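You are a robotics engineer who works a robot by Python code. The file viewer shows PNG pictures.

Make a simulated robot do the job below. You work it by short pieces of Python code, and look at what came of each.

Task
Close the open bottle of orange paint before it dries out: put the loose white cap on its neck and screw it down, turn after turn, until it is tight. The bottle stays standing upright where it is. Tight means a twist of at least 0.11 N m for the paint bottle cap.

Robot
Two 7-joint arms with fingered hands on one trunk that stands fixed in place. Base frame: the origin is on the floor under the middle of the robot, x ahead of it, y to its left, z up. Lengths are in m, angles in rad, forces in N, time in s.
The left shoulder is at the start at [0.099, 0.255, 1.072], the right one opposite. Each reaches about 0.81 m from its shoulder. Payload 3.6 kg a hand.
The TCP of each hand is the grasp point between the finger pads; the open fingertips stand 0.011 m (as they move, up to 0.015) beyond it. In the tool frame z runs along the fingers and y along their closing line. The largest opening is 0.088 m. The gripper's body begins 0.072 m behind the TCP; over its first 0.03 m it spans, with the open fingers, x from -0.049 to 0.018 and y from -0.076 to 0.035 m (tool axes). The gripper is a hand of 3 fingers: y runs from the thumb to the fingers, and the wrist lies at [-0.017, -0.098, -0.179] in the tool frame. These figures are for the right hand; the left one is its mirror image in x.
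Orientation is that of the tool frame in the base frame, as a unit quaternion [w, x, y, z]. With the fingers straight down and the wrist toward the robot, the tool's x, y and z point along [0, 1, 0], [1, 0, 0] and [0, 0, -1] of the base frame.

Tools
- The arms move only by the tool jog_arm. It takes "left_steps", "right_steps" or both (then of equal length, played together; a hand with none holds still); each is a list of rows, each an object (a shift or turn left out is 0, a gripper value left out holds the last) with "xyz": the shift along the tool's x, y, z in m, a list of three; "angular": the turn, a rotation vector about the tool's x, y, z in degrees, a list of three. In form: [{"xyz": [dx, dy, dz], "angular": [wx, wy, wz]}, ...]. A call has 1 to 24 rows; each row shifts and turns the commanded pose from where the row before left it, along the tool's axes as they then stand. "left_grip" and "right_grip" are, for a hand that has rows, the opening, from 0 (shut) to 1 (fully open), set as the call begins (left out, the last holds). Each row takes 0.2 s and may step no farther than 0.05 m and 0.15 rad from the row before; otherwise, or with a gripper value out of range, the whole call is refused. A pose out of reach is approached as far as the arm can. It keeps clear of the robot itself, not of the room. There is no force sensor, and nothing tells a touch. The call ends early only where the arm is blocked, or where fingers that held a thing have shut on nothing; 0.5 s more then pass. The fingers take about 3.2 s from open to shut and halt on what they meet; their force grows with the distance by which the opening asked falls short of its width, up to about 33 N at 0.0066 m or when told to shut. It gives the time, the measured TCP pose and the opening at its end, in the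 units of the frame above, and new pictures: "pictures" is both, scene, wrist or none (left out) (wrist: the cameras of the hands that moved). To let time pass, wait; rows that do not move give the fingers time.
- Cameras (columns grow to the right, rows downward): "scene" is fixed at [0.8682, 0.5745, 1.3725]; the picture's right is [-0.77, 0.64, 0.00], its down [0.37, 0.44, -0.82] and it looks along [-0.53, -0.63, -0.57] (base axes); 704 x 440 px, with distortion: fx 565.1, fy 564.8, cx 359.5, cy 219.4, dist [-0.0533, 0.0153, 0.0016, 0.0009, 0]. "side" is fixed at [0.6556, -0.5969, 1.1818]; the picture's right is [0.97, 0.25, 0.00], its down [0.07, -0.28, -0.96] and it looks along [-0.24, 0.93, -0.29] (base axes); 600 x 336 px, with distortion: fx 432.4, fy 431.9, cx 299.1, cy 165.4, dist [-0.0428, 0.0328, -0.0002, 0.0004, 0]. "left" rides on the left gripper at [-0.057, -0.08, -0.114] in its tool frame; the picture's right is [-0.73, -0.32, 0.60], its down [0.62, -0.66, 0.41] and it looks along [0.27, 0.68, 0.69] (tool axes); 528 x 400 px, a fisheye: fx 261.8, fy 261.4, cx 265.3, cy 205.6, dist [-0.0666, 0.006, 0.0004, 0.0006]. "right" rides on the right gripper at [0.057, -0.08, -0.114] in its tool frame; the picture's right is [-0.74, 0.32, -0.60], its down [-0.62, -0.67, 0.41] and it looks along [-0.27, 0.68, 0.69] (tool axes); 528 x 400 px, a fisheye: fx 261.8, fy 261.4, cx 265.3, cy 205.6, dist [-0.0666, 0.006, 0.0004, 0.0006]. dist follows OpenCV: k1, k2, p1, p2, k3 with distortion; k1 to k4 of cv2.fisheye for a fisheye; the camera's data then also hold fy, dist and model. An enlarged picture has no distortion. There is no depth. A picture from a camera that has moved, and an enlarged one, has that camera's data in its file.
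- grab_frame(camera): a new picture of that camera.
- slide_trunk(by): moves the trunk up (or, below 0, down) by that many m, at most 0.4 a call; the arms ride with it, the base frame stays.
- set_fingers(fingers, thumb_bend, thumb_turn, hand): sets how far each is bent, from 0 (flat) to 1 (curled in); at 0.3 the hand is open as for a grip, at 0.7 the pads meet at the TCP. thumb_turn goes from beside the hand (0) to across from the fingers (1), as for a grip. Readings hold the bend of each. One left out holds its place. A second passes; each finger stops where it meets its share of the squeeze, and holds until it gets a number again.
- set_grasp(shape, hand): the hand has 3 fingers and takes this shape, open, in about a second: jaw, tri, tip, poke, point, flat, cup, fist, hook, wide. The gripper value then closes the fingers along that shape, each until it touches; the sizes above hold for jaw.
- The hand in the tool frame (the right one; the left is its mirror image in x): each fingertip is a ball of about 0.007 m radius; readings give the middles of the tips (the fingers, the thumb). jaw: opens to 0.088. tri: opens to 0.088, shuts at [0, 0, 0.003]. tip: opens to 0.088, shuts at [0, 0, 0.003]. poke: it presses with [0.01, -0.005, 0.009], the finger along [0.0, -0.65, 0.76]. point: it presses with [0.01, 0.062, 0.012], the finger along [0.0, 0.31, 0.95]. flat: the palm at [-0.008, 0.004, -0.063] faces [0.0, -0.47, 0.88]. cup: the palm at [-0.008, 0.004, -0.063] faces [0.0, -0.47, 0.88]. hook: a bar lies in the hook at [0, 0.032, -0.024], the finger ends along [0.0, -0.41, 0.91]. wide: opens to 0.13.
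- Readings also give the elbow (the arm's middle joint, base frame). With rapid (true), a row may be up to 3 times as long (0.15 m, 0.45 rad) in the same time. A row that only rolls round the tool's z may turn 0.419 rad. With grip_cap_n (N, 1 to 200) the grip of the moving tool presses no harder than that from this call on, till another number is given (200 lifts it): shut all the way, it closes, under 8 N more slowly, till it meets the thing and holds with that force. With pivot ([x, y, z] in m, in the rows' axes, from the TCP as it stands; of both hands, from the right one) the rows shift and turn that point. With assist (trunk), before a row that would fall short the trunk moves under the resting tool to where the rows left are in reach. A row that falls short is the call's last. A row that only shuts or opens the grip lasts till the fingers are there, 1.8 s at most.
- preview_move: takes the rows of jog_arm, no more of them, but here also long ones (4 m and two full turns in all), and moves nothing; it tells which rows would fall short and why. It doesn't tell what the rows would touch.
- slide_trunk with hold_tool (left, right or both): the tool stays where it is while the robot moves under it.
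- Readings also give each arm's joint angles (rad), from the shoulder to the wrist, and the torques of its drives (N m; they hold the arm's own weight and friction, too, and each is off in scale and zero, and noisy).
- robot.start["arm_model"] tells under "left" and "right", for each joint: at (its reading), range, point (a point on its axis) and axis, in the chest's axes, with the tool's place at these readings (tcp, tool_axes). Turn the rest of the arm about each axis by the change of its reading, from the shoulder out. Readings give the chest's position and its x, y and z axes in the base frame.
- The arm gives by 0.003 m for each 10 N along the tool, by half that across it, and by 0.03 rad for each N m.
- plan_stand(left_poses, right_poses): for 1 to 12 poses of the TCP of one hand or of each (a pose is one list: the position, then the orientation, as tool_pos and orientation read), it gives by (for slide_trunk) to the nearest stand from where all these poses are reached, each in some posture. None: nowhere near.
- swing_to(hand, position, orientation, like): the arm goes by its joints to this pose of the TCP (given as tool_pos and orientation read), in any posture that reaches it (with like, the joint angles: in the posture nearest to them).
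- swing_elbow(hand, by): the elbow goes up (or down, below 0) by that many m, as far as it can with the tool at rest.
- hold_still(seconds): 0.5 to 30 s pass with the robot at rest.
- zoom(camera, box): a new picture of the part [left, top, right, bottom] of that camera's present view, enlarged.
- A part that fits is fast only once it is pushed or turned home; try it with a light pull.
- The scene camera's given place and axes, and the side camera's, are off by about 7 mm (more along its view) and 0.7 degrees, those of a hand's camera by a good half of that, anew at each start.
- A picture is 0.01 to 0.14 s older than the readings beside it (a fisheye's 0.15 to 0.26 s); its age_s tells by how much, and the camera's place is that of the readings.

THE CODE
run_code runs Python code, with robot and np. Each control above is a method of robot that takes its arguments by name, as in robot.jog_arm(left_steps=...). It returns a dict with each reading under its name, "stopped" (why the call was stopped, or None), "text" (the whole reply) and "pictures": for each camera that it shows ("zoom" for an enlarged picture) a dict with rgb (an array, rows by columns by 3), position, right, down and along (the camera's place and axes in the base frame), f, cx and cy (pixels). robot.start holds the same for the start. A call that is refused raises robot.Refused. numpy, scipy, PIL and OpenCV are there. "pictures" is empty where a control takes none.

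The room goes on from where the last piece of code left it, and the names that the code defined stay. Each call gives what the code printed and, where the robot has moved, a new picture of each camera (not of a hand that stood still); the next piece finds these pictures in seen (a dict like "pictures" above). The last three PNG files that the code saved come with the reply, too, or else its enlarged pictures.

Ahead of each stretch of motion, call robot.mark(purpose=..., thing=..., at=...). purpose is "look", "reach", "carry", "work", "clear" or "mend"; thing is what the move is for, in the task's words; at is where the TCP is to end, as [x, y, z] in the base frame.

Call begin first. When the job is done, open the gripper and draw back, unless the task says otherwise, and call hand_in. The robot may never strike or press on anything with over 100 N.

Request:
begin()

```text
The code runs in /workdir/runs/start0.
t: 0.0
left_tool_pos: [0.4604, 0.3377, 1.08]
left_orientation: [-0.001, 0.707, 0.707, -0.001]
left_width: 0.0876
left_shape: jaw
left_bend: [0.3, 0.3, 0.97]
left_fingertips: [[-0.0105, 0.0513, 0.0035], [0.0097, 0.0507, 0.0033], [0.0001, -0.0505, 0.0012]]
left_joint angles: [1.438, 1.045, -0.387, 2.155, 1.326, -2.014, 0.78]
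left_joint torques: [7.69, 1.96, 4.31, -0.77, -0.2, 0.37, 0.02]
left_elbow: [0.2666, 0.5189, 1.0404]
right_tool_pos: [0.5723, -0.156, 1.0256]
right_orientation: [0.0, 0.706, 0.708, -0.002]
right_width: 0.0878
right_shape: jaw
right_bend: [0.3, 0.3, 0.97]
right_fingertips: [[0.0103, 0.051, 0.0027], [-0.0104, 0.0505, 0.003], [0.0001, -0.0509, 0.0007]]
right_joint angles: [1.484, 0.428, -0.714, 1.873, 0.787, -2.018, 0.874]
right_joint torques: [15.05, 1.98, 3.93, 1.05, -0.4, 0.33, 0.09]
right_elbow: [0.3853, -0.3652, 1.0112]
trunk travel left (down, up): [-0.218, 0.54]
chest position: [0.0839, 0.0001, 1.075]
chest axes: [[0.9778, 0.0003, -0.2094], [-0.0004, 1.0, -0.0006], [0.2094, 0.0007, 0.9778]]
at 0 s; pictures: scene, right, left, side
```

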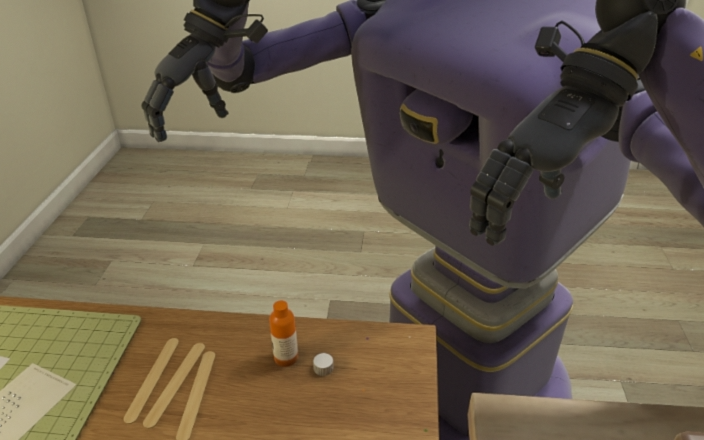

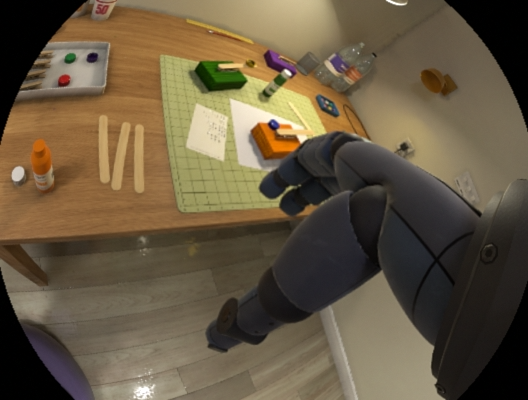

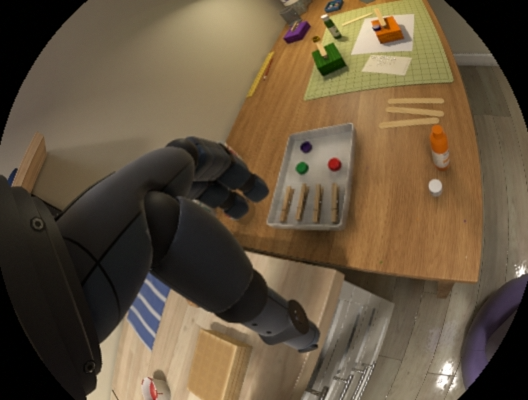

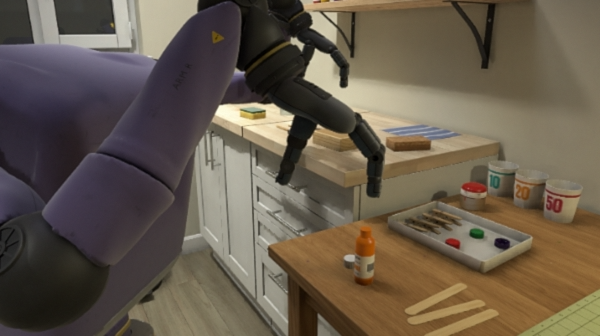

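```python
from PIL import Image
import json
print(robot.start.keys())
print(robot.start['arm_model'])
for k,v in robot.start['pictures'].items():
    print(k,{a:(b if a!='rgb' else b.shape) for a,b in v.items()})
Z={}
Z['scene']=robot.zoom(camera='scene',box=[245,285,365,385])['pictures']['zoom']
Z['side']=robot.zoom(camera='side',box=[315,215,405,295])['pictures']['zoom']
for k,v in Z.items():
    print(k,{a:(b if a!='rgb' else b.shape) for a,b in v.items()})
    Image.fromarray(v['rgb']).save(f'z_{k}.png')
```

```text
dict_keys(['stopped', 'text', 't', 'left_tool_pos', 'left_orientation', 'left_width', 'left_shape', 'left_bend', 'left_fingertips', 'left_joint angles', 'left_joint torques', 'left_elbow', 'right_tool_pos', 'right_orientation', 'right_width', 'right_shape', 'right_bend', 'right_fingertips', 'right_joint angles', 'right_joint torques', 'right_elbow', 'trunk travel left (down, up)', 'chest position', 'chest axes', 'pictures', 'arm_model'])
{'left': {'at': [1.43833, 1.04615, -0.38764, 2.15583, 1.32662, -2.01359, 0.78051], 'range': [[-1.15192, 2.96706], [-0.40143, 2.56563], [-2.56563, 2.56563], [0.03491, 2.51327], [-2.86234, 2.86234], [-2.00713, 2.00713], [-3.00197, 3.00197]], 'point': [[0.0155, 0.1859, 0.0004], [0.0155, 0.254, 0.0004], [0.062, 0.335, -0.0055], [0.1834, 0.5185, 0.0061], [0.2114, 0.4779, 0.0892], [0.23, 0.3532, 0.2392], [0.2716, 0.3533, 0.2032]], 'axis': [[0.0001, -1.0, -0.0006], [0.1281, -0.0006, 0.9918], [-0.4966, -0.8656, 0.0637], [0.7464, -0.4633, -0.4778], [-0.0952, 0.6363, -0.7656], [-0.4588, -0.7106, -0.5335], [-0.7575, -0.0011, 0.6529]], 'slides': [False, False, False, False, False, False, False], 'tcp': [0.3635, 0.3367, 0.085], 'tool_axes': [[-0.0008, 1.0, 0.0008], [0.9773, 0.0006, 0.212], [0.212, 0.0009, -0.9773]]}, 'right': {'at':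 [1.4844, 0.4283, -0.71419, 1.87204, 0.78802, -2.01847, 0.87458], 'range': [[-1.15192, 2.96706], [-0.40143, 2.56563], [-2.56563, 2.56563], [0.03491, 2.51327], [-2.86234, 2.86234], [-2.00713, 2.00713], [-3.00197, 3.00197]], 'point': [[0.0156, -0.1872, 0.0002], [0.0156, -0.2553, 0.0001], [0.1004, -0.2941, -0.0069], [0.3082, -0.3674, -0.002], [0.3408, -0.3101, 0.0686], [0.3505, -0.1746, 0.2097], [0.3921, -0.1746, 0.1738]], 'axis': [[0.0001, -1.0, -0.0006], [-0.0823, 0.0006, -0.9966], [0.9066, -0.4152, -0.0751], [-0.2588, -0.6878, 0.6782], [0.0493, 0.6918, 0.7204], [0.5014, -0.641, 0.5812], [0.7574, 0.0004, -0.653]], 'slides': [False, False, False, False, False, False, False], 'tcp': [0.484, -0.1578, 0.0555], 'tool_axes': [[-0.0005, 1.0, -0.0001], [0.9773, 0.0006, 0.2119], [0.2119, 0.0, -0.9773]]}}
scene {'position': array([0.8682, 0.5745, 1.3725]), 'right': array([-0.765,  0.644,  0.   ]), 'down': array([ 0.3672,  0.4362, -0.8216]), 'along': array([-0.5291, -0.6285, -0.5701]), 'f': 565.1, 'cx': 359.5, 'cy': 219.4, 'fy': 564.8, 'dist': array([-0.0533,  0.0153,  0.0016,  0.0009,  0.    ]), 'model': 'radial', 'age_s': 0.015, 'rgb': (440, 704, 3)}
right {'position': array([ 0.4921, -0.0989,  1.1398]), 'right': array([ 0.3211, -0.7331,  0.5996]), 'down': array([-0.6643, -0.6255, -0.4091]), 'along': array([ 0.6749, -0.2669, -0.6879]), 'f': 261.8, 'cx': 265.3, 'cy': 205.6, 'fy': 261.4, 'dist': array([-0.0666,  0.006 ,  0.0004,  0.0006]), 'model': 'fisheye', 'age_s': 0.191, 'rgb': (400, 528, 3)}
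left {'position': array([0.3808, 0.2805, 1.1943]), 'right': array([-0.3184, -0.7349, -0.5986]), 'down': array([-0.6656,  0.623 , -0.4109]), 'along': array([ 0.6749,  0.2676, -0.6876]), 'f': 261.8, 'cx': 265.3, 'cy': 205.6, 'fy': 261.4, 'dist': array([-0.0666,  0.006 ,  0.0004,  0.0006]), 'model': 'fisheye', 'age_s': 0.173, 'rgb': (400, 528, 3)}
side {'position': array([ 0.6556, -0.5969,  1.1818]), 'right': array([0.9682, 0.2503, 0.    ]), 'down': array([ 0.0735, -0.2843, -0.9559]), 'along': array([-0.2392,  0.9255, -0.2937]), 'f': 432.4, 'cx': 299.1, 'cy': 165.4, 'fy': 431.9, 'dist': array([-0.0428,  0.0328, -0.0002,  0.0004,  0.    ]), 'model': 'radial', 'age_s': 0.033, 'rgb': (336, 600, 3)}
scene {'position': array([0.8682, 0.5745, 1.3725]), 'right': array([-0.765,  0.644,  0.   ]), 'down': array([ 0.3672,  0.4362, -0.8216]), 'along': array([-0.5291, -0.6285, -0.5701]), 'f': 2473.7, 'cx': 592.2, 'cy': -287.6, 'age_s': 0.015, 'rgb': (442, 704, 3)}
side {'position': array([ 0.6556, -0.5969,  1.1818]), 'right': array([0.9682, 0.2503, 0.    ]), 'down': array([ 0.0735, -0.2843, -0.9559]), 'along': array([-0.2392,  0.9255, -0.2937]), 'f': 1776.3, 'cx': 48.6, 'cy': -204.4, 'age_s': 0.033, 'rgb': (332, 600, 3)}
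at 0 s; pictures: z_scene.png, z_side.png
```

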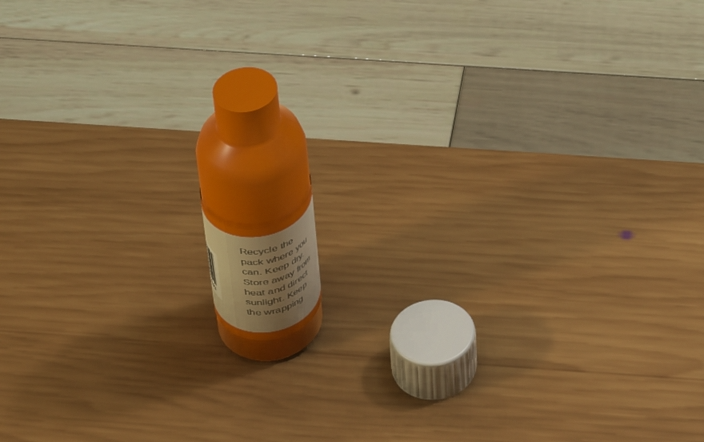

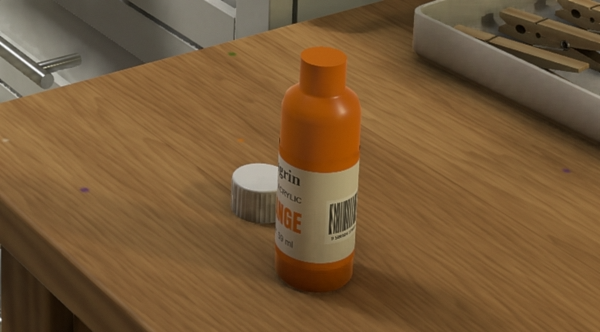

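```python
Z['left']=robot.zoom(camera='left',box=[395,115,485,205])['pictures']['zoom']
Z['right']=robot.zoom(camera='right',box=[0,125,85,205])['pictures']['zoom']
for k in ['left','right']:
    v=Z[k]
    print(k,{a:(b if a!='rgb' else b.shape) for a,b in v.items()})
    Image.fromarray(v['rgb']).save(f'z_{k}.png')
```

```text
left {'position': array([0.3808, 0.2805, 1.1943]), 'right': array([-0.3184, -0.7349, -0.5986]), 'down': array([-0.6656,  0.623 , -0.4109]), 'along': array([ 0.6749,  0.2676, -0.6876]), 'f': 682.7, 'cx': -376.3, 'cy': 451.6, 'age_s': 0.173, 'rgb': (528, 528, 3)}
right {'position': array([ 0.4921, -0.0989,  1.1398]), 'right': array([ 0.3211, -0.7331,  0.5996]), 'down': array([-0.6643, -0.6255, -0.4091]), 'along': array([ 0.6749, -0.2669, -0.6879]), 'f': 246.5, 'cx': 528.5, 'cy': 528.5, 'age_s': 0.191, 'rgb': (528, 528, 3)}
at 0 s; pictures: z_left.png, z_right.png
```

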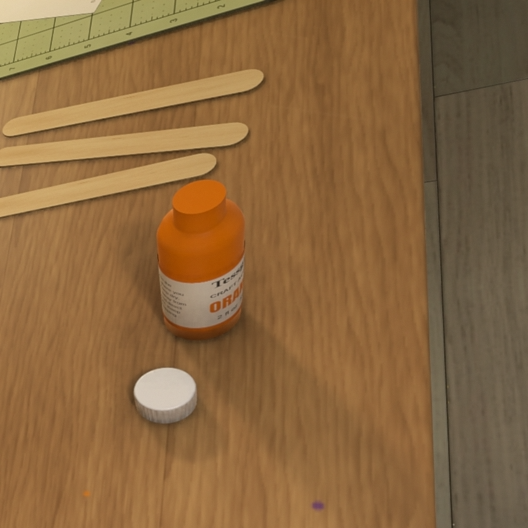

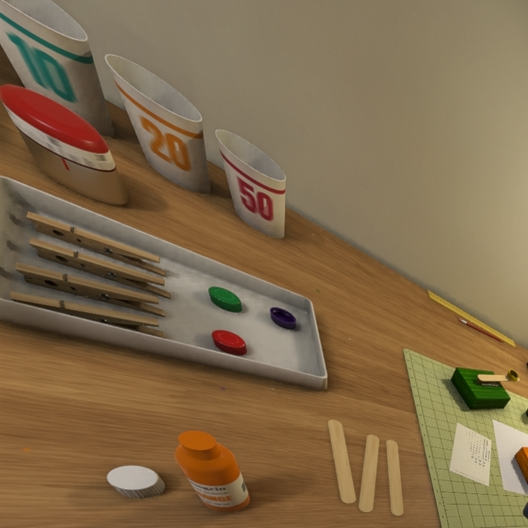

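```python
import cv2
def ray(c,u,v):
    if 'dist' in c:
        K=np.array([[c['f'],0,c['cx']],[0,c['fy'],c['cy']],[0,0,1.]])
        p=np.array([[[u,v]]],float)
        if c['model']=='fisheye': x,y=cv2.fisheye.undistortPoints(p,K,np.array(c['dist']))[0,0]
        else: x,y=cv2.undistortPoints(p,K,np.array(c['dist']))[0,0]
    else:
        x,y=(u-c['cx'])/c['f'],(v-c['cy'])/c['f']
    d=x*np.array(c['right'])+y*np.array(c['down'])+np.array(c['along'])
    return np.array(c['position']),d/np.linalg.norm(d)
def proj(c,P):
    P=np.atleast_2d(P)-np.array(c['position'])
    Q=np.stack([P@c['right'],P@c['down'],P@c['along']],1)
    if 'dist' in c:
        K=np.array([[c['f'],0,c['cx']],[0,c['fy'],c['cy']],[0,0,1.]])
        if c['model']=='fisheye': return cv2.fisheye.projectPoints(Q[None],np.zeros(3),np.zeros(3),K,np.array(c['dist']))[0].reshape(-1,2)
        return cv2.projectPoints(Q,np.zeros(3),np.zeros(3),K,np.array(c['dist']))[0].reshape(-1,2)
    return np.stack([Q[:,0]/Q[:,2]*c['f']+c['cx'],Q[:,1]/Q[:,2]*c['f']+c['cy']],1)
def tri(obs):
    A=np.zeros((3,3));b=np.zeros(3);R=[]
    for c,u,v in obs:
        o,d=ray(c,u,v);M=np.eye(3)-np.outer(d,d);A+=M;b+=M@o;R.append((o,M))
    P=np.linalg.solve(A,b)
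    return P,[round(float(np.linalg.norm(M@(P-o))),4) for o,M in R]
np.set_printoptions(precision=4,suppress=True)
pts={'neck':{'scene':(245.3,89.5),'side':(323.5,56.5),'left':(199.7,197),'right':(197,440.5)},
'cap':{'scene':(433,332),'side':(256,178),'left':(165,388.7),'right':(133,477)},
'purple':{'scene':(626,234.5),'side':(84.5,189.5),'left':(318,505.5)},
'orange':{'side':(241.5,141),'left':(87,493.5),'right':(26,450)}}
for n,o in pts.items():
    print(n,tri([(Z[k],*p) for k,p in o.items()]))
    oo=[(Z[k],*p) for k,p in o.items() if k in('left','right')]
    if len(oo)>1: print('   hands',tri(oo))
    oo=[(Z[k],*p) for k,p in o.items() if k not in('left','right')]
    if len(oo)>1: print('   fixed',tri(oo))
```

```text
neck (array([0.5947, 0.0932, 0.8582]), [0.0031, 0.0024, 0.0029, 0.0048])
   hands (array([0.59  , 0.0942, 0.8631]), [0.0006, 0.0006])
   fixed (array([0.5971, 0.0915, 0.8577]), [0.0002, 0.0002])
cap (array([0.5642, 0.1413, 0.771 ]), [0.0036, 0.0017, 0.0017, 0.0046])
   hands (array([0.5609, 0.1422, 0.7768]), [0.0005, 0.0005])
   fixed (array([0.5658, 0.1389, 0.77  ]), [0.0011, 0.0011])
purple (array([0.4824, 0.1366, 0.7533]), [0.0018, 0.0014, 0.0026])
   fixed (array([0.484 , 0.1359, 0.7545]), [0.0002, 0.0002])
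orange (array([0.5452, 0.2066, 0.7544]), [0.0037, 0.0019, 0.0041])
   hands (array([0.5422, 0.2056, 0.7603]), [0.0007, 0.0007])
at 0 s; pictures: none, as the robot has not moved
```

```python
from scipy.spatial.transform import Rotation as Rot
from PIL import ImageDraw
def Rq(q): return Rot.from_quat([q[1],q[2],q[3],q[0]]).as_matrix()
def qR(R):
    q=Rot.from_matrix(R).as_quat(); return [float(q[3]),float(q[0]),float(q[1]),float(q[2])]
def pose(r,h): return np.array(r[h+'_tool_pos']),Rq(r[h+'_orientation'])
def tips(r,h):
    p,R=pose(r,h); return p+np.array(r[h+'_fingertips'])@R.T
S=robot.start
C0=S['pictures']
def zoom_at(cam,P,half,c=None):
    c=c or C0[cam]
    u,v=proj(c,P)[0]; H,W=c['rgb'].shape[:2]
    hw=half*W/H if cam in('scene','side') else half
    box=[max(0,u-hw),max(0,v-half),min(W,u+hw),min(H,v+half)]
    return robot.zoom(camera=cam,box=[int(round(b)) for b in box])['pictures']['zoom']
def draw_balls(c,Ps,r=0.007,im=None,col=(255,0,0)):
    im=im or Image.fromarray(c['rgb']); d=ImageDraw.Draw(im)
    for P in Ps:
        o=np.array(c['position']); a=(P-o)/np.linalg.norm(P-o); e1=np.cross(a,[0,0,1.]);e1/=np.linalg.norm(e1);e2=np.cross(a,e1)
        t=np.linspace(0,2*np.pi,40)[:,None]
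        uv=proj(c,P+r*(np.cos(t)*e1+np.sin(t)*e2)); d.line([tuple(x) for x in uv],fill=col)
    return im
F={}
ims=[]
for cam,h,half in[('scene','left',50),('scene','right',40),('side','right',40),('side','left',28)]:
    T=tips(S,h); z=zoom_at(cam,(T[0]+T[1])/4+T[2]/2,half); F[cam,h]=z
    print(cam,h,proj(z,T))
    g=(255*(z['rgb']/255.)**0.6).astype(np.uint8)
    ims.append(draw_balls(z,T,im=Image.fromarray(g)))
W=Image.new('RGB',(1408,780))
for i,im in enumerate(ims): W.paste(im,((i%2)*704,(i//2)*442))
W.save('tips.png')
```

```text
scene left [[157.8135 293.0429]
 [237.2972 334.8418]
 [484.9788 138.2628]]
scene right [[192.9843 291.9238]
 [161.3871 265.1618]
 [526.0035 165.1812]]
side right [[495.3457 173.4887]
 [486.1684 200.8689]
 [114.1765 146.4453]]
side left [[430.9038 175.7182]
 [437.9514 169.0466]
 [165.9976 157.8037]]
at 0 s; pictures: tips.png
```

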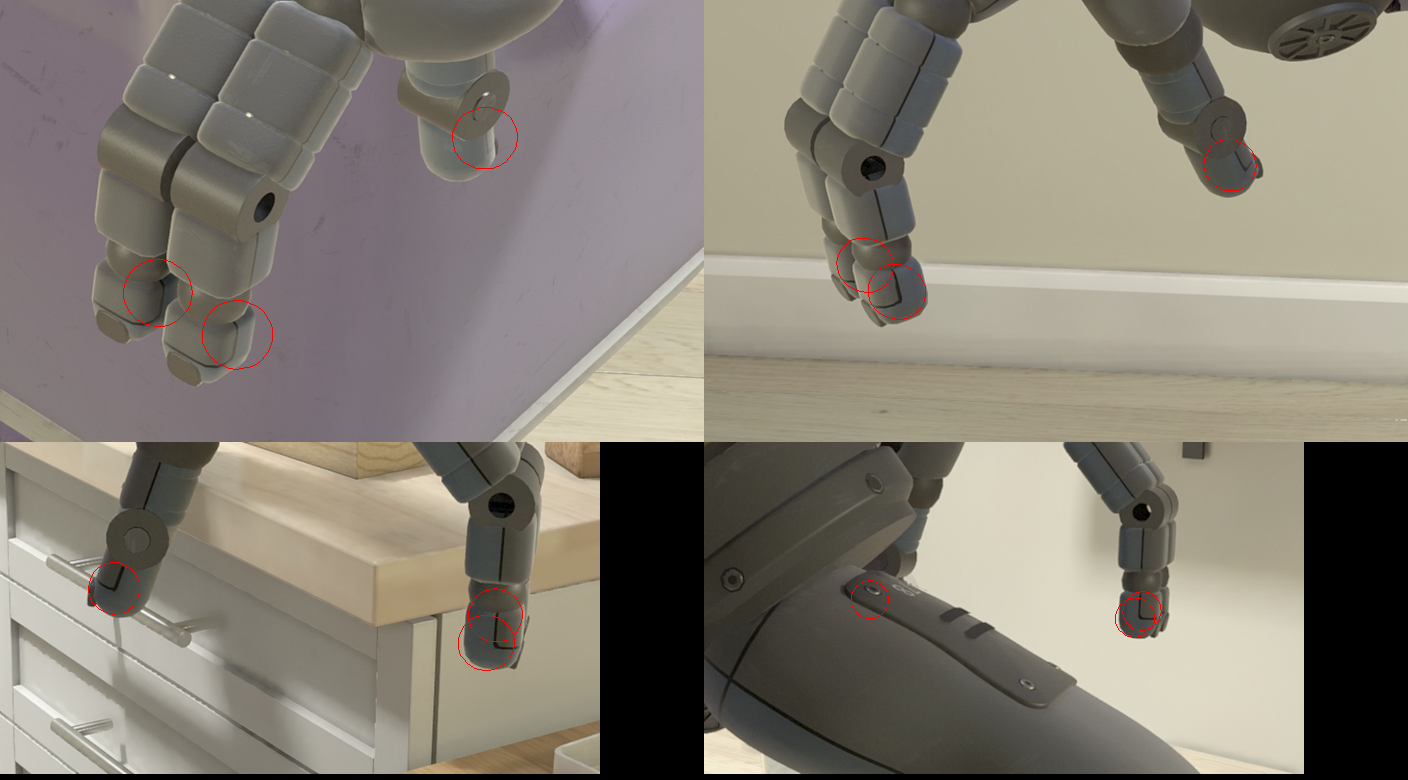

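```python
ims=[]
for cam,h in[('left','left'),('right','right')]:
    T=tips(S,h)
    for nm,P in (('f',(T[0]+T[1])/2),('t',T[2])):
        z=zoom_at(cam,P,45); F[cam,nm]=z
        print(cam,nm,proj(z,T),z['f'])
        g=(255*(z['rgb']/255.)**0.6).astype(np.uint8)
        ims.append(draw_balls(z,T,im=Image.fromarray(g)))
W=Image.new('RGB',(1056,1056))
for i,im in enumerate(ims): W.paste(im,((i%2)*528,(i//2)*528))
W.save('tips.png')
# table rectification
def rect(c,x0,x1,y0,y1,z,res):
    xs=np.arange(x1,x0,-res);ys=np.arange(y1,y0,-res)
    X,Y=np.meshgrid(xs,ys,indexing='ij')
    uv=proj(c,np.stack([X.ravel(),Y.ravel(),np.full(X.size,z)],1)).reshape(*X.shape,2).astype(np.float32)
    return cv2.remap(c['rgb'],uv[...,0],uv[...,1],cv2.INTER_CUBIC)
W=np.concatenate([rect(C0[k],0.42,1.0,-0.45,0.35,0.755,0.0012) for k in('scene','side')],1)
W2=np.concatenate([rect(C0[k],0.42,1.0,-0.45,0.35,0.755,0.0012) for k in('left','right')],1)
Image.fromarray(np.concatenate([W,W2],0)).save('rect.png')
```

```text
left f [[ 329.0862  214.0152]
 [ 213.3224  318.1126]
 [ 601.5188 1115.8708]] 1478.0
left t [[  56.6132 -387.7822]
 [ -21.2964 -317.7242]
 [ 239.9614  219.1703]] 994.7
right f [[ 196.1261  209.5992]
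 [ 312.2669  317.2987]
 [ -80.4002 1110.076 ]] 1475.8
right t [[ 478.0494 -390.1116]
 [ 556.2505 -317.5943]
 [ 291.856   216.2062]] 993.7
at 0 s; pictures: tips.png, rect.png
```

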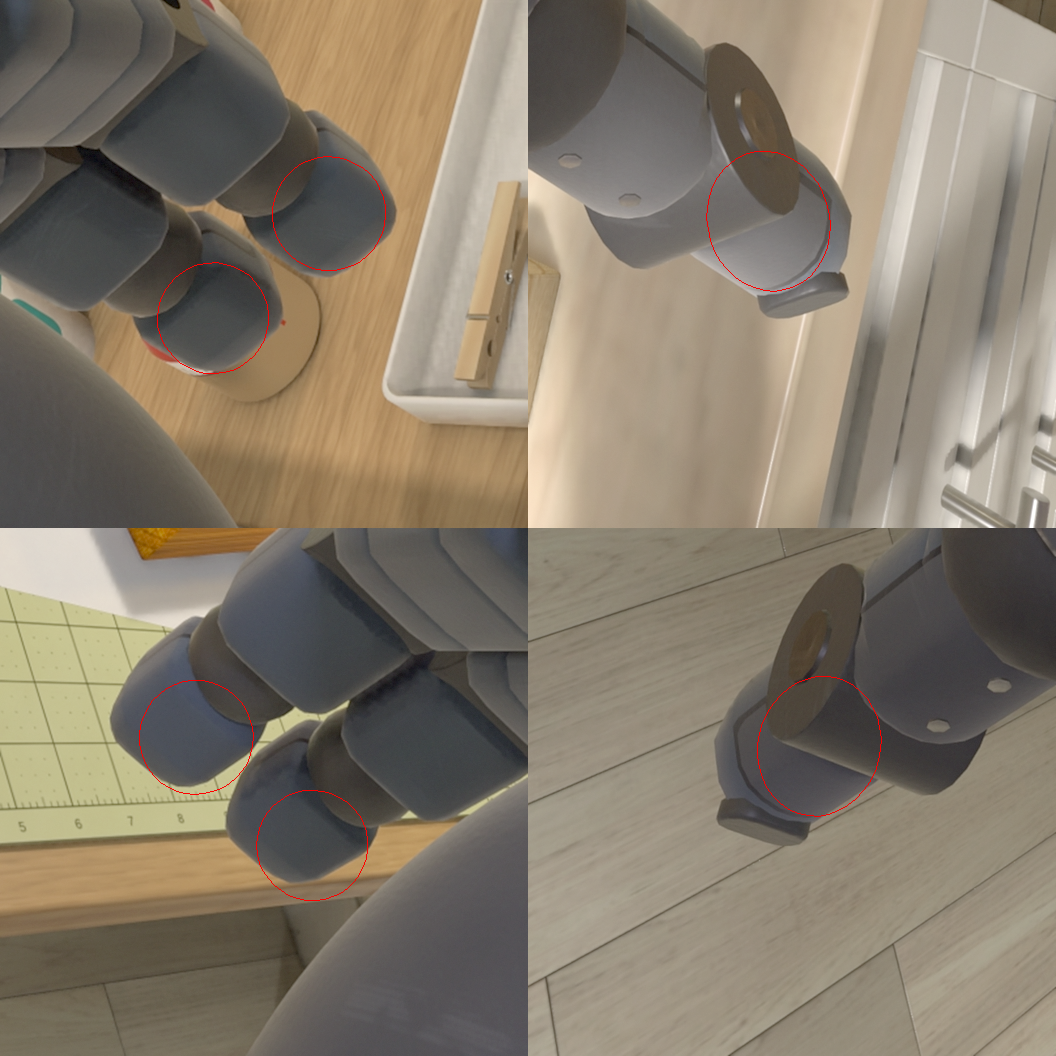

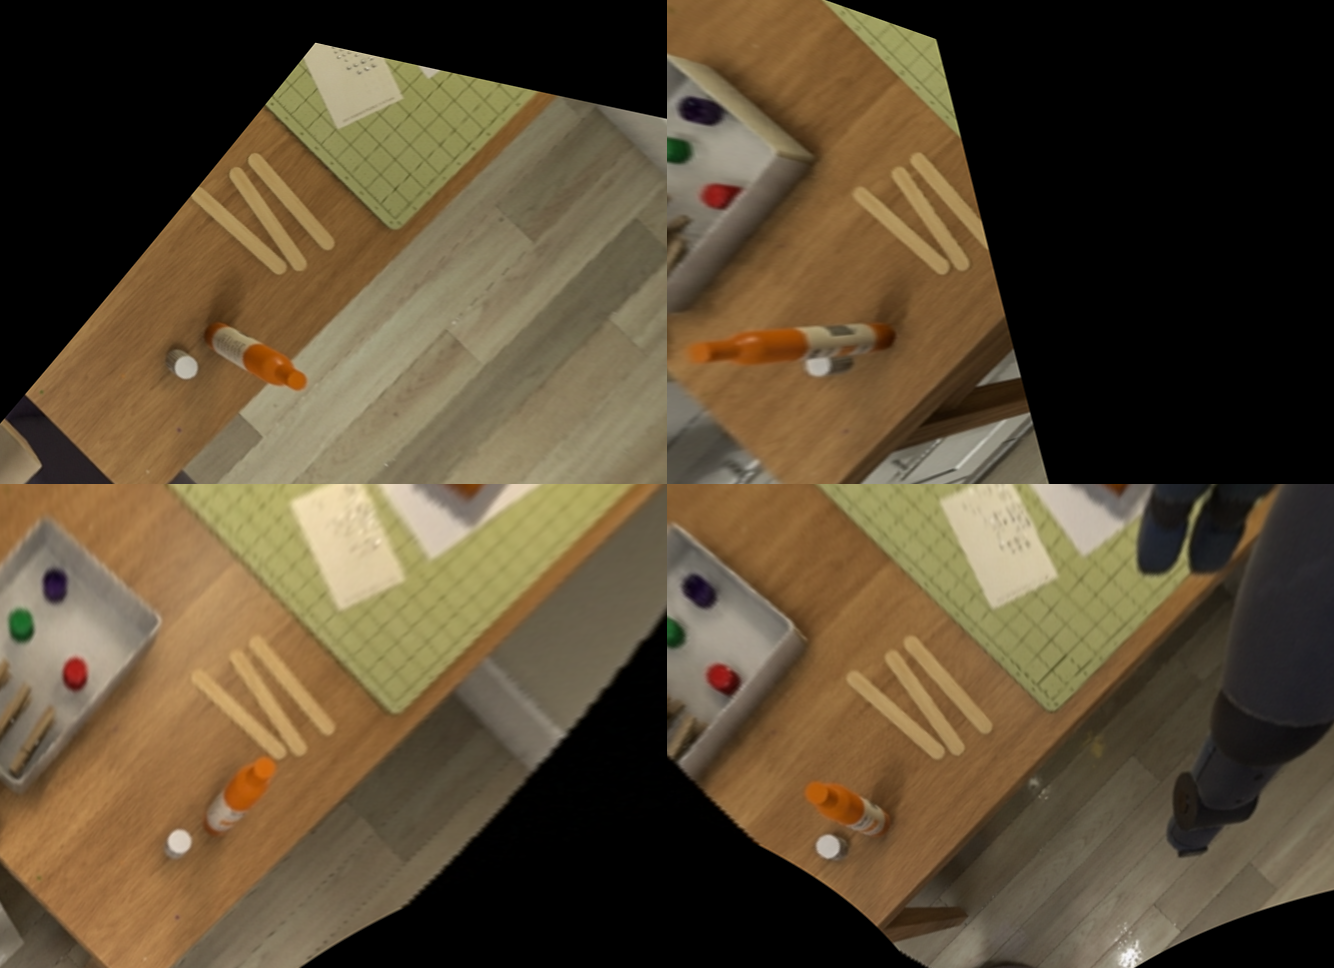

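```python
import time
GX=(0.42,0.92);GY=(-0.22,0.30);RES=0.0005
xs=np.arange(GX[1],GX[0],-RES);ys=np.arange(GY[1],GY[0],-RES)
XX,YY=np.meshgrid(xs,ys,indexing='ij')
def mosaic(cam,c,z=0.755,tile=110):
    P=np.stack([XX.ravel(),YY.ravel(),np.full(XX.size,z)],1)
    H,W=c['rgb'].shape[:2]
    sub=P[::97]; sub=sub[(sub[:,0]+sub[:,1]>0.555)]
    uv=proj(c,sub); ok=(uv[:,0]>0)&(uv[:,0]<W)&(uv[:,1]>0)&(uv[:,1]<H)&((sub-c['position'])@c['along']>0.02); uv=uv[ok]
    tw=tile*W/H if cam in('scene','side') else tile; th=tile
    out=np.zeros((*XX.shape,3),np.uint8);best=np.zeros(XX.shape)
    cells=set((int(u//(tw*.85)),int(v//(th*.85))) for u,v in uv)
    for i,j in cells:
        l=min(i*tw*.85,W-tw);t=min(j*th*.85,H-th)
        try: zc=robot.zoom(camera=cam,box=[int(l),int(t),int(l+tw),int(t+th)])['pictures']['zoom']
        except robot.Refused as e: continue
        q=proj(zc,P).reshape(*XX.shape,2).astype(np.float32);h,w=zc['rgb'].shape[:2]
        m=(q[...,0]>2)&(q[...,0]<w-3)&(q[...,1]>2)&(q[...,1]<h-3)&(zc['f']>best)&(((P-c['position'])@c['along']).reshape(XX.shape)>0.01)
        im=cv2.remap(zc['rgb'],q[...,0],q[...,1],cv2.INTER_LINEAR)
        out[m]=im[m];best[m]=zc['f']
    return out
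t0=time.time()
M0={k:mosaic(k,C0[k],tile={'scene':100,'side':60,'left':80,'right':80}[k]) for k in C0}
print(time.time()-t0)
Image.fromarray(np.concatenate([np.concatenate([M0['scene'],M0['side']],1),np.concatenate([M0['left'],M0['right']],1)],0)).resize((1456,1400)).save('mos.png')
```

```text
31.9842050075531
at 0 s; pictures: mos.png
```

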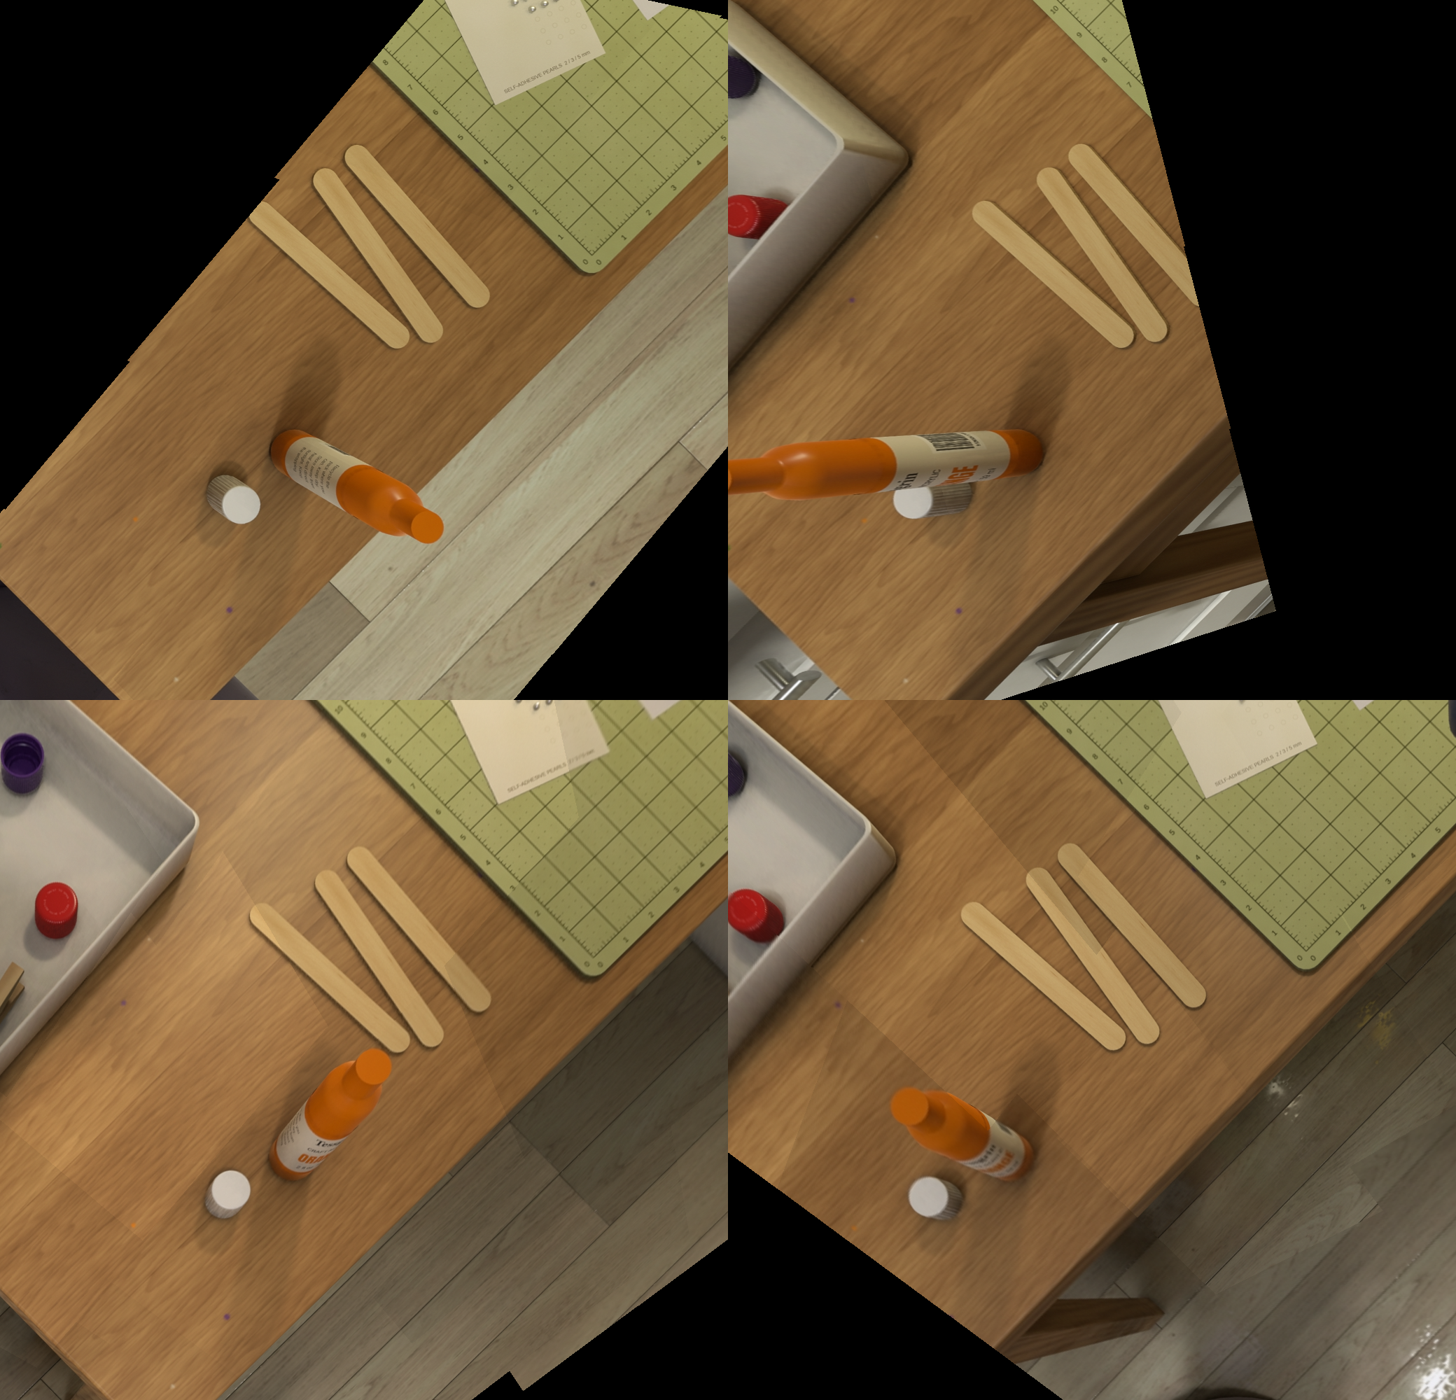

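```python
from scipy.optimize import least_squares
def hp(im):
    g=np.log(im.astype(np.float32).mean(2)+10); return cv2.GaussianBlur(g,(0,0),1.3)-cv2.GaussianBlur(g,(0,0),7)
def match(A,B,i,j,h=30,s=30,Am=None,Bm=None):
    if i-h-s<0 or j-h-s<0 or i+h+s>=A.shape[0] or j+h+s>=A.shape[1]: return None
    if not Am[i-h-10:i+h+10,j-h-10:j+h+10].all() or not Bm[i-h-15:i+h+15,j-h-15:j+h+15].all(): return None
    r=cv2.matchTemplate(B[i-h-s:i+h+s+1,j-h-s:j+h+s+1],A[i-h:i+h+1,j-h:j+h+1],cv2.TM_CCOEFF_NORMED)
    a,b=np.unravel_index(r.argmax(),r.shape)
    if r[a,b]<0.72 or a in(0,2*s) or b in(0,2*s): return None
    g=np.array([r[a+1,b]-r[a-1,b],r[a,b+1]-r[a,b-1]])/2
    Hh=np.array([[r[a+1,b]-2*r[a,b]+r[a-1,b],(r[a+1,b+1]+r[a-1,b-1]-r[a+1,b-1]-r[a-1,b+1])/4],[0,r[a,b+1]-2*r[a,b]+r[a,b-1]]]);Hh[1,0]=Hh[0,1]
    if np.linalg.eigvalsh(Hh).max()>-0.02: return None
    d=-np.linalg.solve(Hh,g)
    if abs(d).max()>1.5: return None
    return i+a-s+d[0],j+b-s+d[1]
def g2P(i,j,z=0.755): return np.array([GX[1]-i*RES,GY[1]-j*RES,z])
def camR(c): return np.stack([c['right'],c['down'],c['along']],1)
def obsP(cam,c,P,sig):   # observation: nominal direction toward P
    d=P-np.array(c['position']); return dict(cam=cam,o=np.array(c['position']),R=camR(c),d=d/np.linalg.norm(d),sig=sig)
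def obsUV(cam,c,u,v,sig):
    o,d=ray(c,u,v); return dict(cam=cam,o=o,R=camR(c),d=d,sig=sig)
HP={k:hp(v) for k,v in M0.items()};MK={k:v.sum(2)>0 for k,v in M0.items()}
tracks={}
L=M0['left'].astype(float)
wood=(L[...,0]/(L[...,1]+1)>1.3)&(L[...,0]/(L[...,1]+1)<1.75)&(XX+YY>0.57)
for i in range(60,940,40):
    for j in range(60,980,40):
        P=g2P(i,j)
        if P[0]+P[1]<0.59: continue
        w=wood[i-36:i+36,j-36:j+36].mean()>0.97
        matp=(P[0]-P[1]>0.885) and P[0]<0.83
        if not (w or matp): continue
        ob=[obsP('left',C0['left'],P,0.0004)]
        for k in('scene','side','right'):
            m=match(HP['left'],HP[k],i,j,Am=MK['left'],Bm=MK[k])
            if m: ob.append(obsP(k,C0[k],g2P(*m),0.0004))
        if len(ob)>1: tracks[i,j]=dict(obs=ob,kind='table' if w else 'free')
for n,o in pts.items(): tracks[n]=dict(obs=[obsUV(k,Z[k],*p,0.0003 if k!='right' else 0.0006) for k,p in o.items()],kind='free' if n in('neck','cap') else 'table')
print(len(tracks),{k:sum(any(o['cam']==k for o in t['obs']) for t in tracks.values()) for k in C0})
TL,TR=tips(S,'left'),tips(S,'right')
known=[(obsUV('scene',F['scene','left'],*uv,0.0012),P) for uv,P in[((135,299),TL[0]),((211,342),TL[1]),((459,147),TL[2])]]
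known+=[(obsUV('scene',F['scene','right'],*uv,0.0012),P) for uv,P in[((192,291),TR[0]),((522,167),TR[2])]]
known+=[(obsUV('side',F['side','right'],*uv,0.0012),P) for uv,P in[((492,200),TR[1]),((121,149),TR[2])]]
known+=[(obsUV('side',F['side','left'],*uv,0.0015),P) for uv,P in[((435,175),TL[0])]]
known+=[(obsUV('left',F['left','f'],*uv,0.0012),P) for uv,P in[((326,204),TL[0]),((213,304),TL[1])]]+[(obsUV('left',F['left','t'],250,228,0.0015),TL[2])]
known+=[(obsUV('right',F['right','f'],*uv,0.0012),P) for uv,P in[((182,186),TR[0]),((297,284),TR[1])]]+[(obsUV('right',F['right','t'],261,224,0.0015),TR[2])]
CAMS=['scene','side','left','right']
def corr(o,E):
    e=E[o['cam']]; R=o['R']
    return o['o']+R@e[:3], Rot.from_rotvec(R@e[3:]).apply(o['d'])
def tri2(obs,E,z=None):
    A=np.zeros((3,3));b=np.zeros(3);L=[]
    for o in obs:
        p,d=corr(o,E);M=np.eye(3)-np.outer(d,d);w=1/o['sig']**2;A+=w*M;b+=w*M@p;L.append((p,M/o['sig']))
    if z is not None: A[2,2]+=1e10;b[2]+=1e10*z
    P=np.linalg.solve(A,b)
    return P,np.concatenate([M@(P-p) for p,M in L])
def BA(x0=None):
    def f(x):
        E={k:x[6*i:6*i+6] for i,k in enumerate(CAMS)};r=[]
        for k in CAMS:
            s=1 if k in('scene','side') else 0.55
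            r.append(E[k]/(s*np.array([.004,.004,.006,.007,.007,.007])))
        for t in tracks.values(): r.append(tri2(t['obs'],E,x[24] if t['kind']=='table' else None)[1])
        for o,P in known:
            p,d=corr(o,E); r.append(np.cross(P-p,d)/o['sig'])
        return np.concatenate(r)
    s=least_squares(f,np.r_[np.zeros(24),0.755] if x0 is None else x0,loss='soft_l1',f_scale=1.5,x_scale=0.001,max_nfev=15)
    return s,{k:s.x[6*i:6*i+6] for i,k in enumerate(CAMS)}
sol,E=BA()
print(E,sol.x[24],np.sqrt(np.mean(sol.fun**2)),np.sqrt(np.diag(np.linalg.inv(sol.jac.T@sol.jac)))[24])
print(np.linalg.norm(sol.fun[-3*len(known):].reshape(-1,3),axis=1))
for n in pts: print(n,tri2(tracks[n]['obs'],E))
```

```text
42 {'scene': 37, 'right': 17, 'left': 42, 'side': 18}
{'scene': array([ 0.0053, -0.003 , -0.0047, -0.0037, -0.0024, -0.0024]), 'side': array([-0.0013, -0.0003,  0.0001, -0.0002, -0.0001,  0.0001]), 'left': array([-0.0003, -0.0006,  0.0029, -0.0083,  0.0002, -0.0075]), 'right': array([ 0.0021,  0.0018,  0.0045, -0.0068, -0.0004,  0.0049])} 0.7530565923266171 2.392924753083886 0.00098804348921647
[0.1867 0.1897 0.587  0.9388 0.4746 0.3288 0.6188 0.186  0.5484 0.5724
 0.6248 0.3948 0.959  0.9079]
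neck (array([0.5952, 0.0935, 0.8567]), array([-0.0226,  0.0631, -0.0471, -0.5394, -0.2745, -0.4853,  0.3314,
       -0.0746,  0.2506,  0.4611,  0.572 ,  0.5637]))
cap (array([0.5643, 0.1417, 0.769 ]), array([-1.5728, -0.3288,  1.0133,  4.3681,  0.599 ,  0.1052, -2.0725,
       -0.0894, -0.8596, -1.4457, -0.3614, -0.5176]))
purple (array([0.4816, 0.1386, 0.7531]), array([ 0.3688,  0.0077, -0.2322, -0.4514,  0.0145,  0.2065,  0.0826,
       -0.0222,  0.0257]))
orange (array([0.5465, 0.206 , 0.7526]), array([-1.4152, -0.2991, -0.2057,  0.5295,  0.3572,  0.1352,  1.7713,
       -0.1162,  0.141 ]))
at 0 s; pictures: none, as the robot has not moved
```

```python
bad=[k for k,t in tracks.items() if isinstance(k,tuple) and np.abs(tri2(t['obs'],E,sol.x[24] if t['kind']=='table' else None)[1]).max()>3]
for k in bad: del tracks[k]
tracks['cap']['obs']=[o for o in tracks['cap']['obs'] if o['cam']!='side']
sol,E=BA(sol.x); ZT=sol.x[24]
NECK=tri2(tracks['neck']['obs'],E)[0];CAP=tri2(tracks['cap']['obs'],E)[0]
print(len(bad),np.sqrt(np.mean(sol.fun**2)),ZT,NECK,CAP)
def cc(cam,c):
    e=E[cam];R=camR(c);Q=Rot.from_rotvec(R@e[3:]).as_matrix()@R
    n=dict(c);n['position']=np.array(c['position'])+R@e[:3];n['right'],n['down'],n['along']=Q.T;return n
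def circ(im,c,P,r,R=np.eye(3),col=(0,255,0),sc=1):
    t=np.linspace(0,2*np.pi,60)[:,None]
    uv=(proj(c,np.array(P)+r*(np.cos(t)*R[:,0]+np.sin(t)*R[:,1]))+0.5)*sc-0.5; ImageDraw.Draw(im).line([tuple(x) for x in uv],fill=col)
W=Image.new('RGB',(1408,1548))
for n,k in enumerate(['scene','side']):
    c=cc(k,Z[k]);im=Image.fromarray(c['rgb']);im=im.resize((im.width*2,im.height*2),Image.BICUBIC)
    for P,r in[(NECK,0.0095),(NECK-[0,0,0.0135],0.0095),([*NECK[:2],ZT],0.0172),([*NECK[:2],0.83],0.0172),(CAP,0.0135),([*CAP[:2],ZT],0.0135)]: circ(im,c,P,r,sc=2)
    W.paste(im,(0,884*n))
W.save('ov.png')
AM=S['arm_model']
def fk(h,q,r):
    m=AM[h];R=np.eye(3);t=np.zeros(3);pts_=[]
    for i in range(7):
        a=np.array(m['axis'][i]);p=np.array(m['point'][i]);pts_.append(R@p+t)
        Ri=Rot.from_rotvec(a/np.linalg.norm(a)*(q[i]-m['at'][i])).as_matrix()
        t=t+R@(p-Ri@p);R=R@Ri
    C=np.array(r['chest axes']).T;c=np.array(r['chest position'])
    return c+C@(R@np.array(m['tcp'])+t),C@R@np.array(m['tool_axes']).T,c+np.array(pts_)@C.T
for h in('left','right'): print(fk(h,S[h+'_joint angles'],S))
```

```text
3 0.33210714741365926 0.7524692261294751 [0.5952 0.0933 0.8563] [0.565  0.1418 0.7686]
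(array([0.4572, 0.3369, 1.0818]), array([[-0.0008,  1.    ,  0.0026],
       [ 1.    ,  0.0008, -0.0002],
       [-0.0002,  0.0026, -1.    ]]), array([[0.0991, 0.186 , 1.072 ],
       [0.099 , 0.2541, 1.072 ],
       [0.1433, 0.3351, 1.0564],
       [0.2646, 0.5185, 1.0421],
       [0.3094, 0.478 , 1.1176],
       [0.359 , 0.3536, 1.2606],
       [0.3921, 0.3536, 1.2166]]))
(array([ 0.5688, -0.1573,  1.0281]), array([[-0.0018,  1.    ,  0.0039],
       [ 1.    ,  0.0019, -0.0007],
       [-0.0007,  0.0039, -1.    ]]), array([[ 0.0993, -0.1871,  1.072 ],
       [ 0.0993, -0.2552,  1.072 ],
       [ 0.1807, -0.2939,  1.0474],
       [ 0.385 , -0.3671,  1.0086],
       [ 0.4316, -0.3097,  1.0708],
       [ 0.4704, -0.1741,  1.2067],
       [ 0.5036, -0.1741,  1.1629]]))
at 0 s; pictures: ov.png
```

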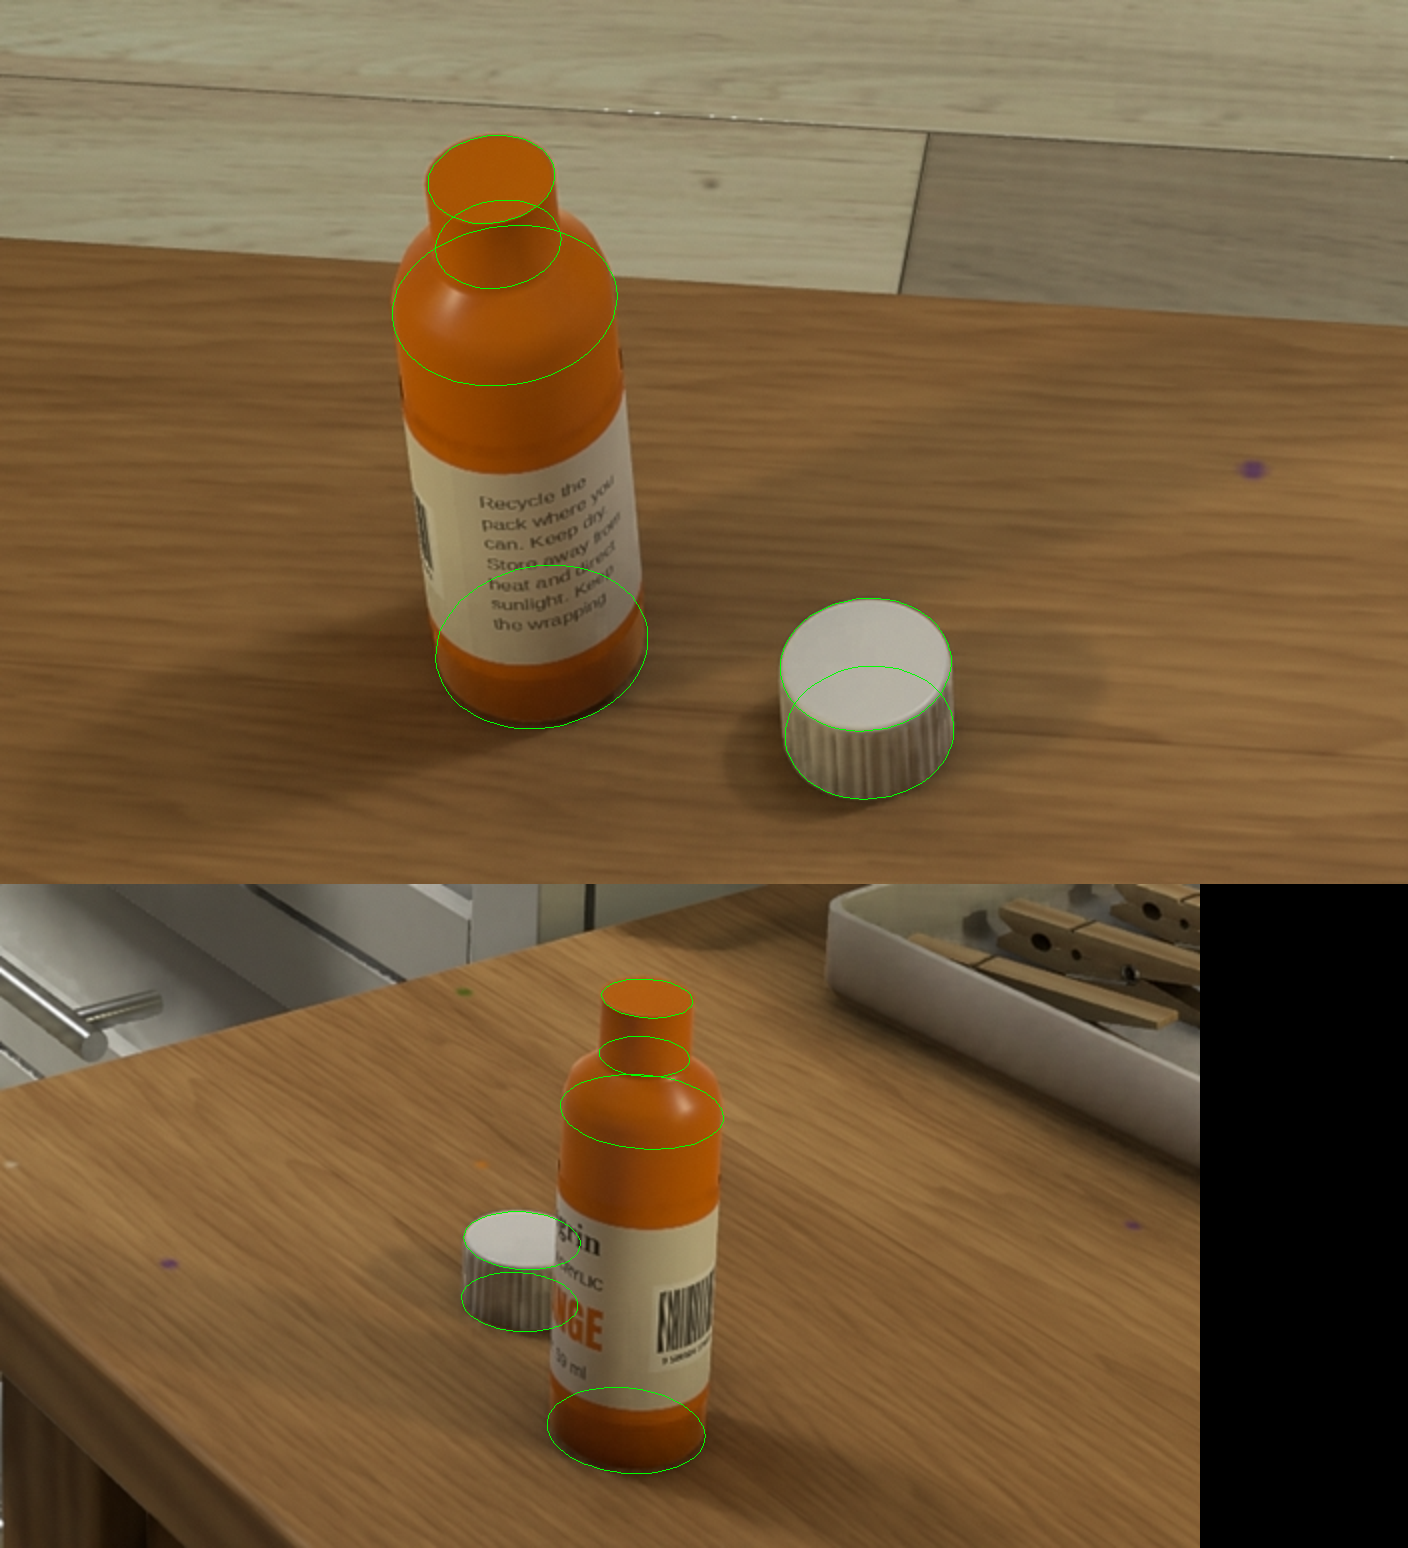

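```python
def Rdown(psi):
    a=np.radians(psi);y=np.array([np.cos(a),np.sin(a),0]);z=np.array([0,0,-1.]);return np.stack([np.cross(y,z),y,z],1)
def Rside(phi,tilt):
    a,b=np.radians([phi,tilt]);z=np.array([np.cos(a)*np.cos(b),np.sin(a)*np.cos(b),-np.sin(b)]);y=np.array([np.sin(a),-np.cos(a),0]);return np.stack([np.cross(y,z),y,z],1)
def rows(p0,R0,poses):
    out=[]
    for p,R in poses:
        out.append({'xyz':[float(v) for v in R0.T@(np.array(p)-p0)],'angular':[float(v) for v in np.degrees(Rot.from_matrix(R0.T@R).as_rotvec())]});p0,R0=np.array(p),R
    return out
pl,Rl=pose(S,'left');pr,Rr=pose(S,'right')
N=NECK.copy()
seq=[(CAP+[0,0,0.1],Rdown(32)),(CAP,Rdown(32)),(CAP+[0,0,0.11],Rdown(32)),(N+[0,0,0.03],Rdown(45)),(N,Rdown(45))]+[(N,Rdown(a)) for a in range(30,-181,-15)]
r=robot.preview_move(left_steps=rows(pl,Rl,seq));print(r['text']);print(r.keys())
seq=[(CAP+[0,0,0.1],Rdown(32)),(CAP,Rdown(32)),(CAP+[0,0,0.11],Rdown(32)),(N+[0,0,0.03],Rdown(45)),(N,Rdown(45))]+[(N,Rdown(a)) for a in range(60,181,15)]
r=robot.preview_move(left_steps=rows(pl,Rl,seq));print(r['text'])
B=np.array([*N[:2],0.79])
for phi in(60,75,90,105):
  for tilt in(15,25):
    R=Rside(phi,tilt)
    r=robot.preview_move(right_steps=rows(pr,Rr,[(B-0.08*R[:,2],R),(B,R)]));print(phi,tilt,r['text'])
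for i,(cam,box) in enumerate([('scene',[430,0,704,260]),('scene',[100,0,340,150]),('side',[170,0,450,210])]):
    z=robot.zoom(camera=cam,box=box)['pictures']['zoom'];Image.fromarray((255*(z['rgb']/255.)**0.7).astype(np.uint8)).save(f'h{i}.png')
```

```text
left hand would fall short: row 19, 20 (row 19: the arm is stretched; short by 0.001 m and 0.262 rad; the last pose is in reach with the trunk moved by -0.05 m; with assist the robot looks for a place from which the rows are in reach)
left fingertips at the last pose, as now bent (base frame): [[0.545, 0.103, 0.854], [0.545, 0.083, 0.854], [0.647, 0.093, 0.857]]
dict_keys(['stopped', 'text', 'left hand would fall short', 'left fingertips at the last pose, as now bent (base frame)', 'pictures'])
left hand would fall short: row 12, 13, 14 (row 12: joint 3, 6 at its end (1 is at the shoulder); short by 0.002 m and 0.279 rad; the last pose is in reach with the trunk moved by -0.05 m; with assist the robot looks for a place from which the rows are in reach)
left fingertips at the last pose, as now bent (base frame): [[0.545, 0.103, 0.854], [0.545, 0.083, 0.854], [0.647, 0.093, 0.857]]
60 15 every row is in reach
right fingertips at the last pose, as now bent (base frame): [[0.642, 0.072, 0.801], [0.64, 0.067, 0.781], [0.552, 0.119, 0.791]]
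60 25 every row is in reach
right fingertips at the last pose, as now bent (base frame): [[0.643, 0.073, 0.8], [0.639, 0.066, 0.781], [0.552, 0.119, 0.791]]
75 15 every row is in reach
right fingertips at the last pose, as now bent (base frame): [[0.646, 0.084, 0.801], [0.645, 0.08, 0.781], [0.547, 0.107, 0.791]]
75 25 every row is in reach
right fingertips at the last pose, as now bent (base frame): [[0.647, 0.086, 0.8], [0.644, 0.078, 0.781], [0.547, 0.107, 0.791]]
90 15 every row is in reach
right fingertips at the last pose, as now bent (base frame): [[0.646, 0.098, 0.801], [0.647, 0.093, 0.781], [0.544, 0.094, 0.791]]
90 25 every row is in reach
right fingertips at the last pose, as now bent (base frame): [[0.647, 0.099, 0.8], [0.647, 0.091, 0.782], [0.545, 0.094, 0.791]]
105 15 every row is in reach
right fingertips at the last pose, as now bent (base frame): [[0.643, 0.111, 0.801], [0.645, 0.106, 0.781], [0.546, 0.08, 0.791]]
105 25 every row is in reach
right fingertips at the last pose, as now bent (base frame): [[0.643, 0.112, 0.8], [0.645, 0.104, 0.782], [0.546, 0.08, 0.791]]
at 0 s; pictures: scene, side, h0.png, h1.png, h2.png
```

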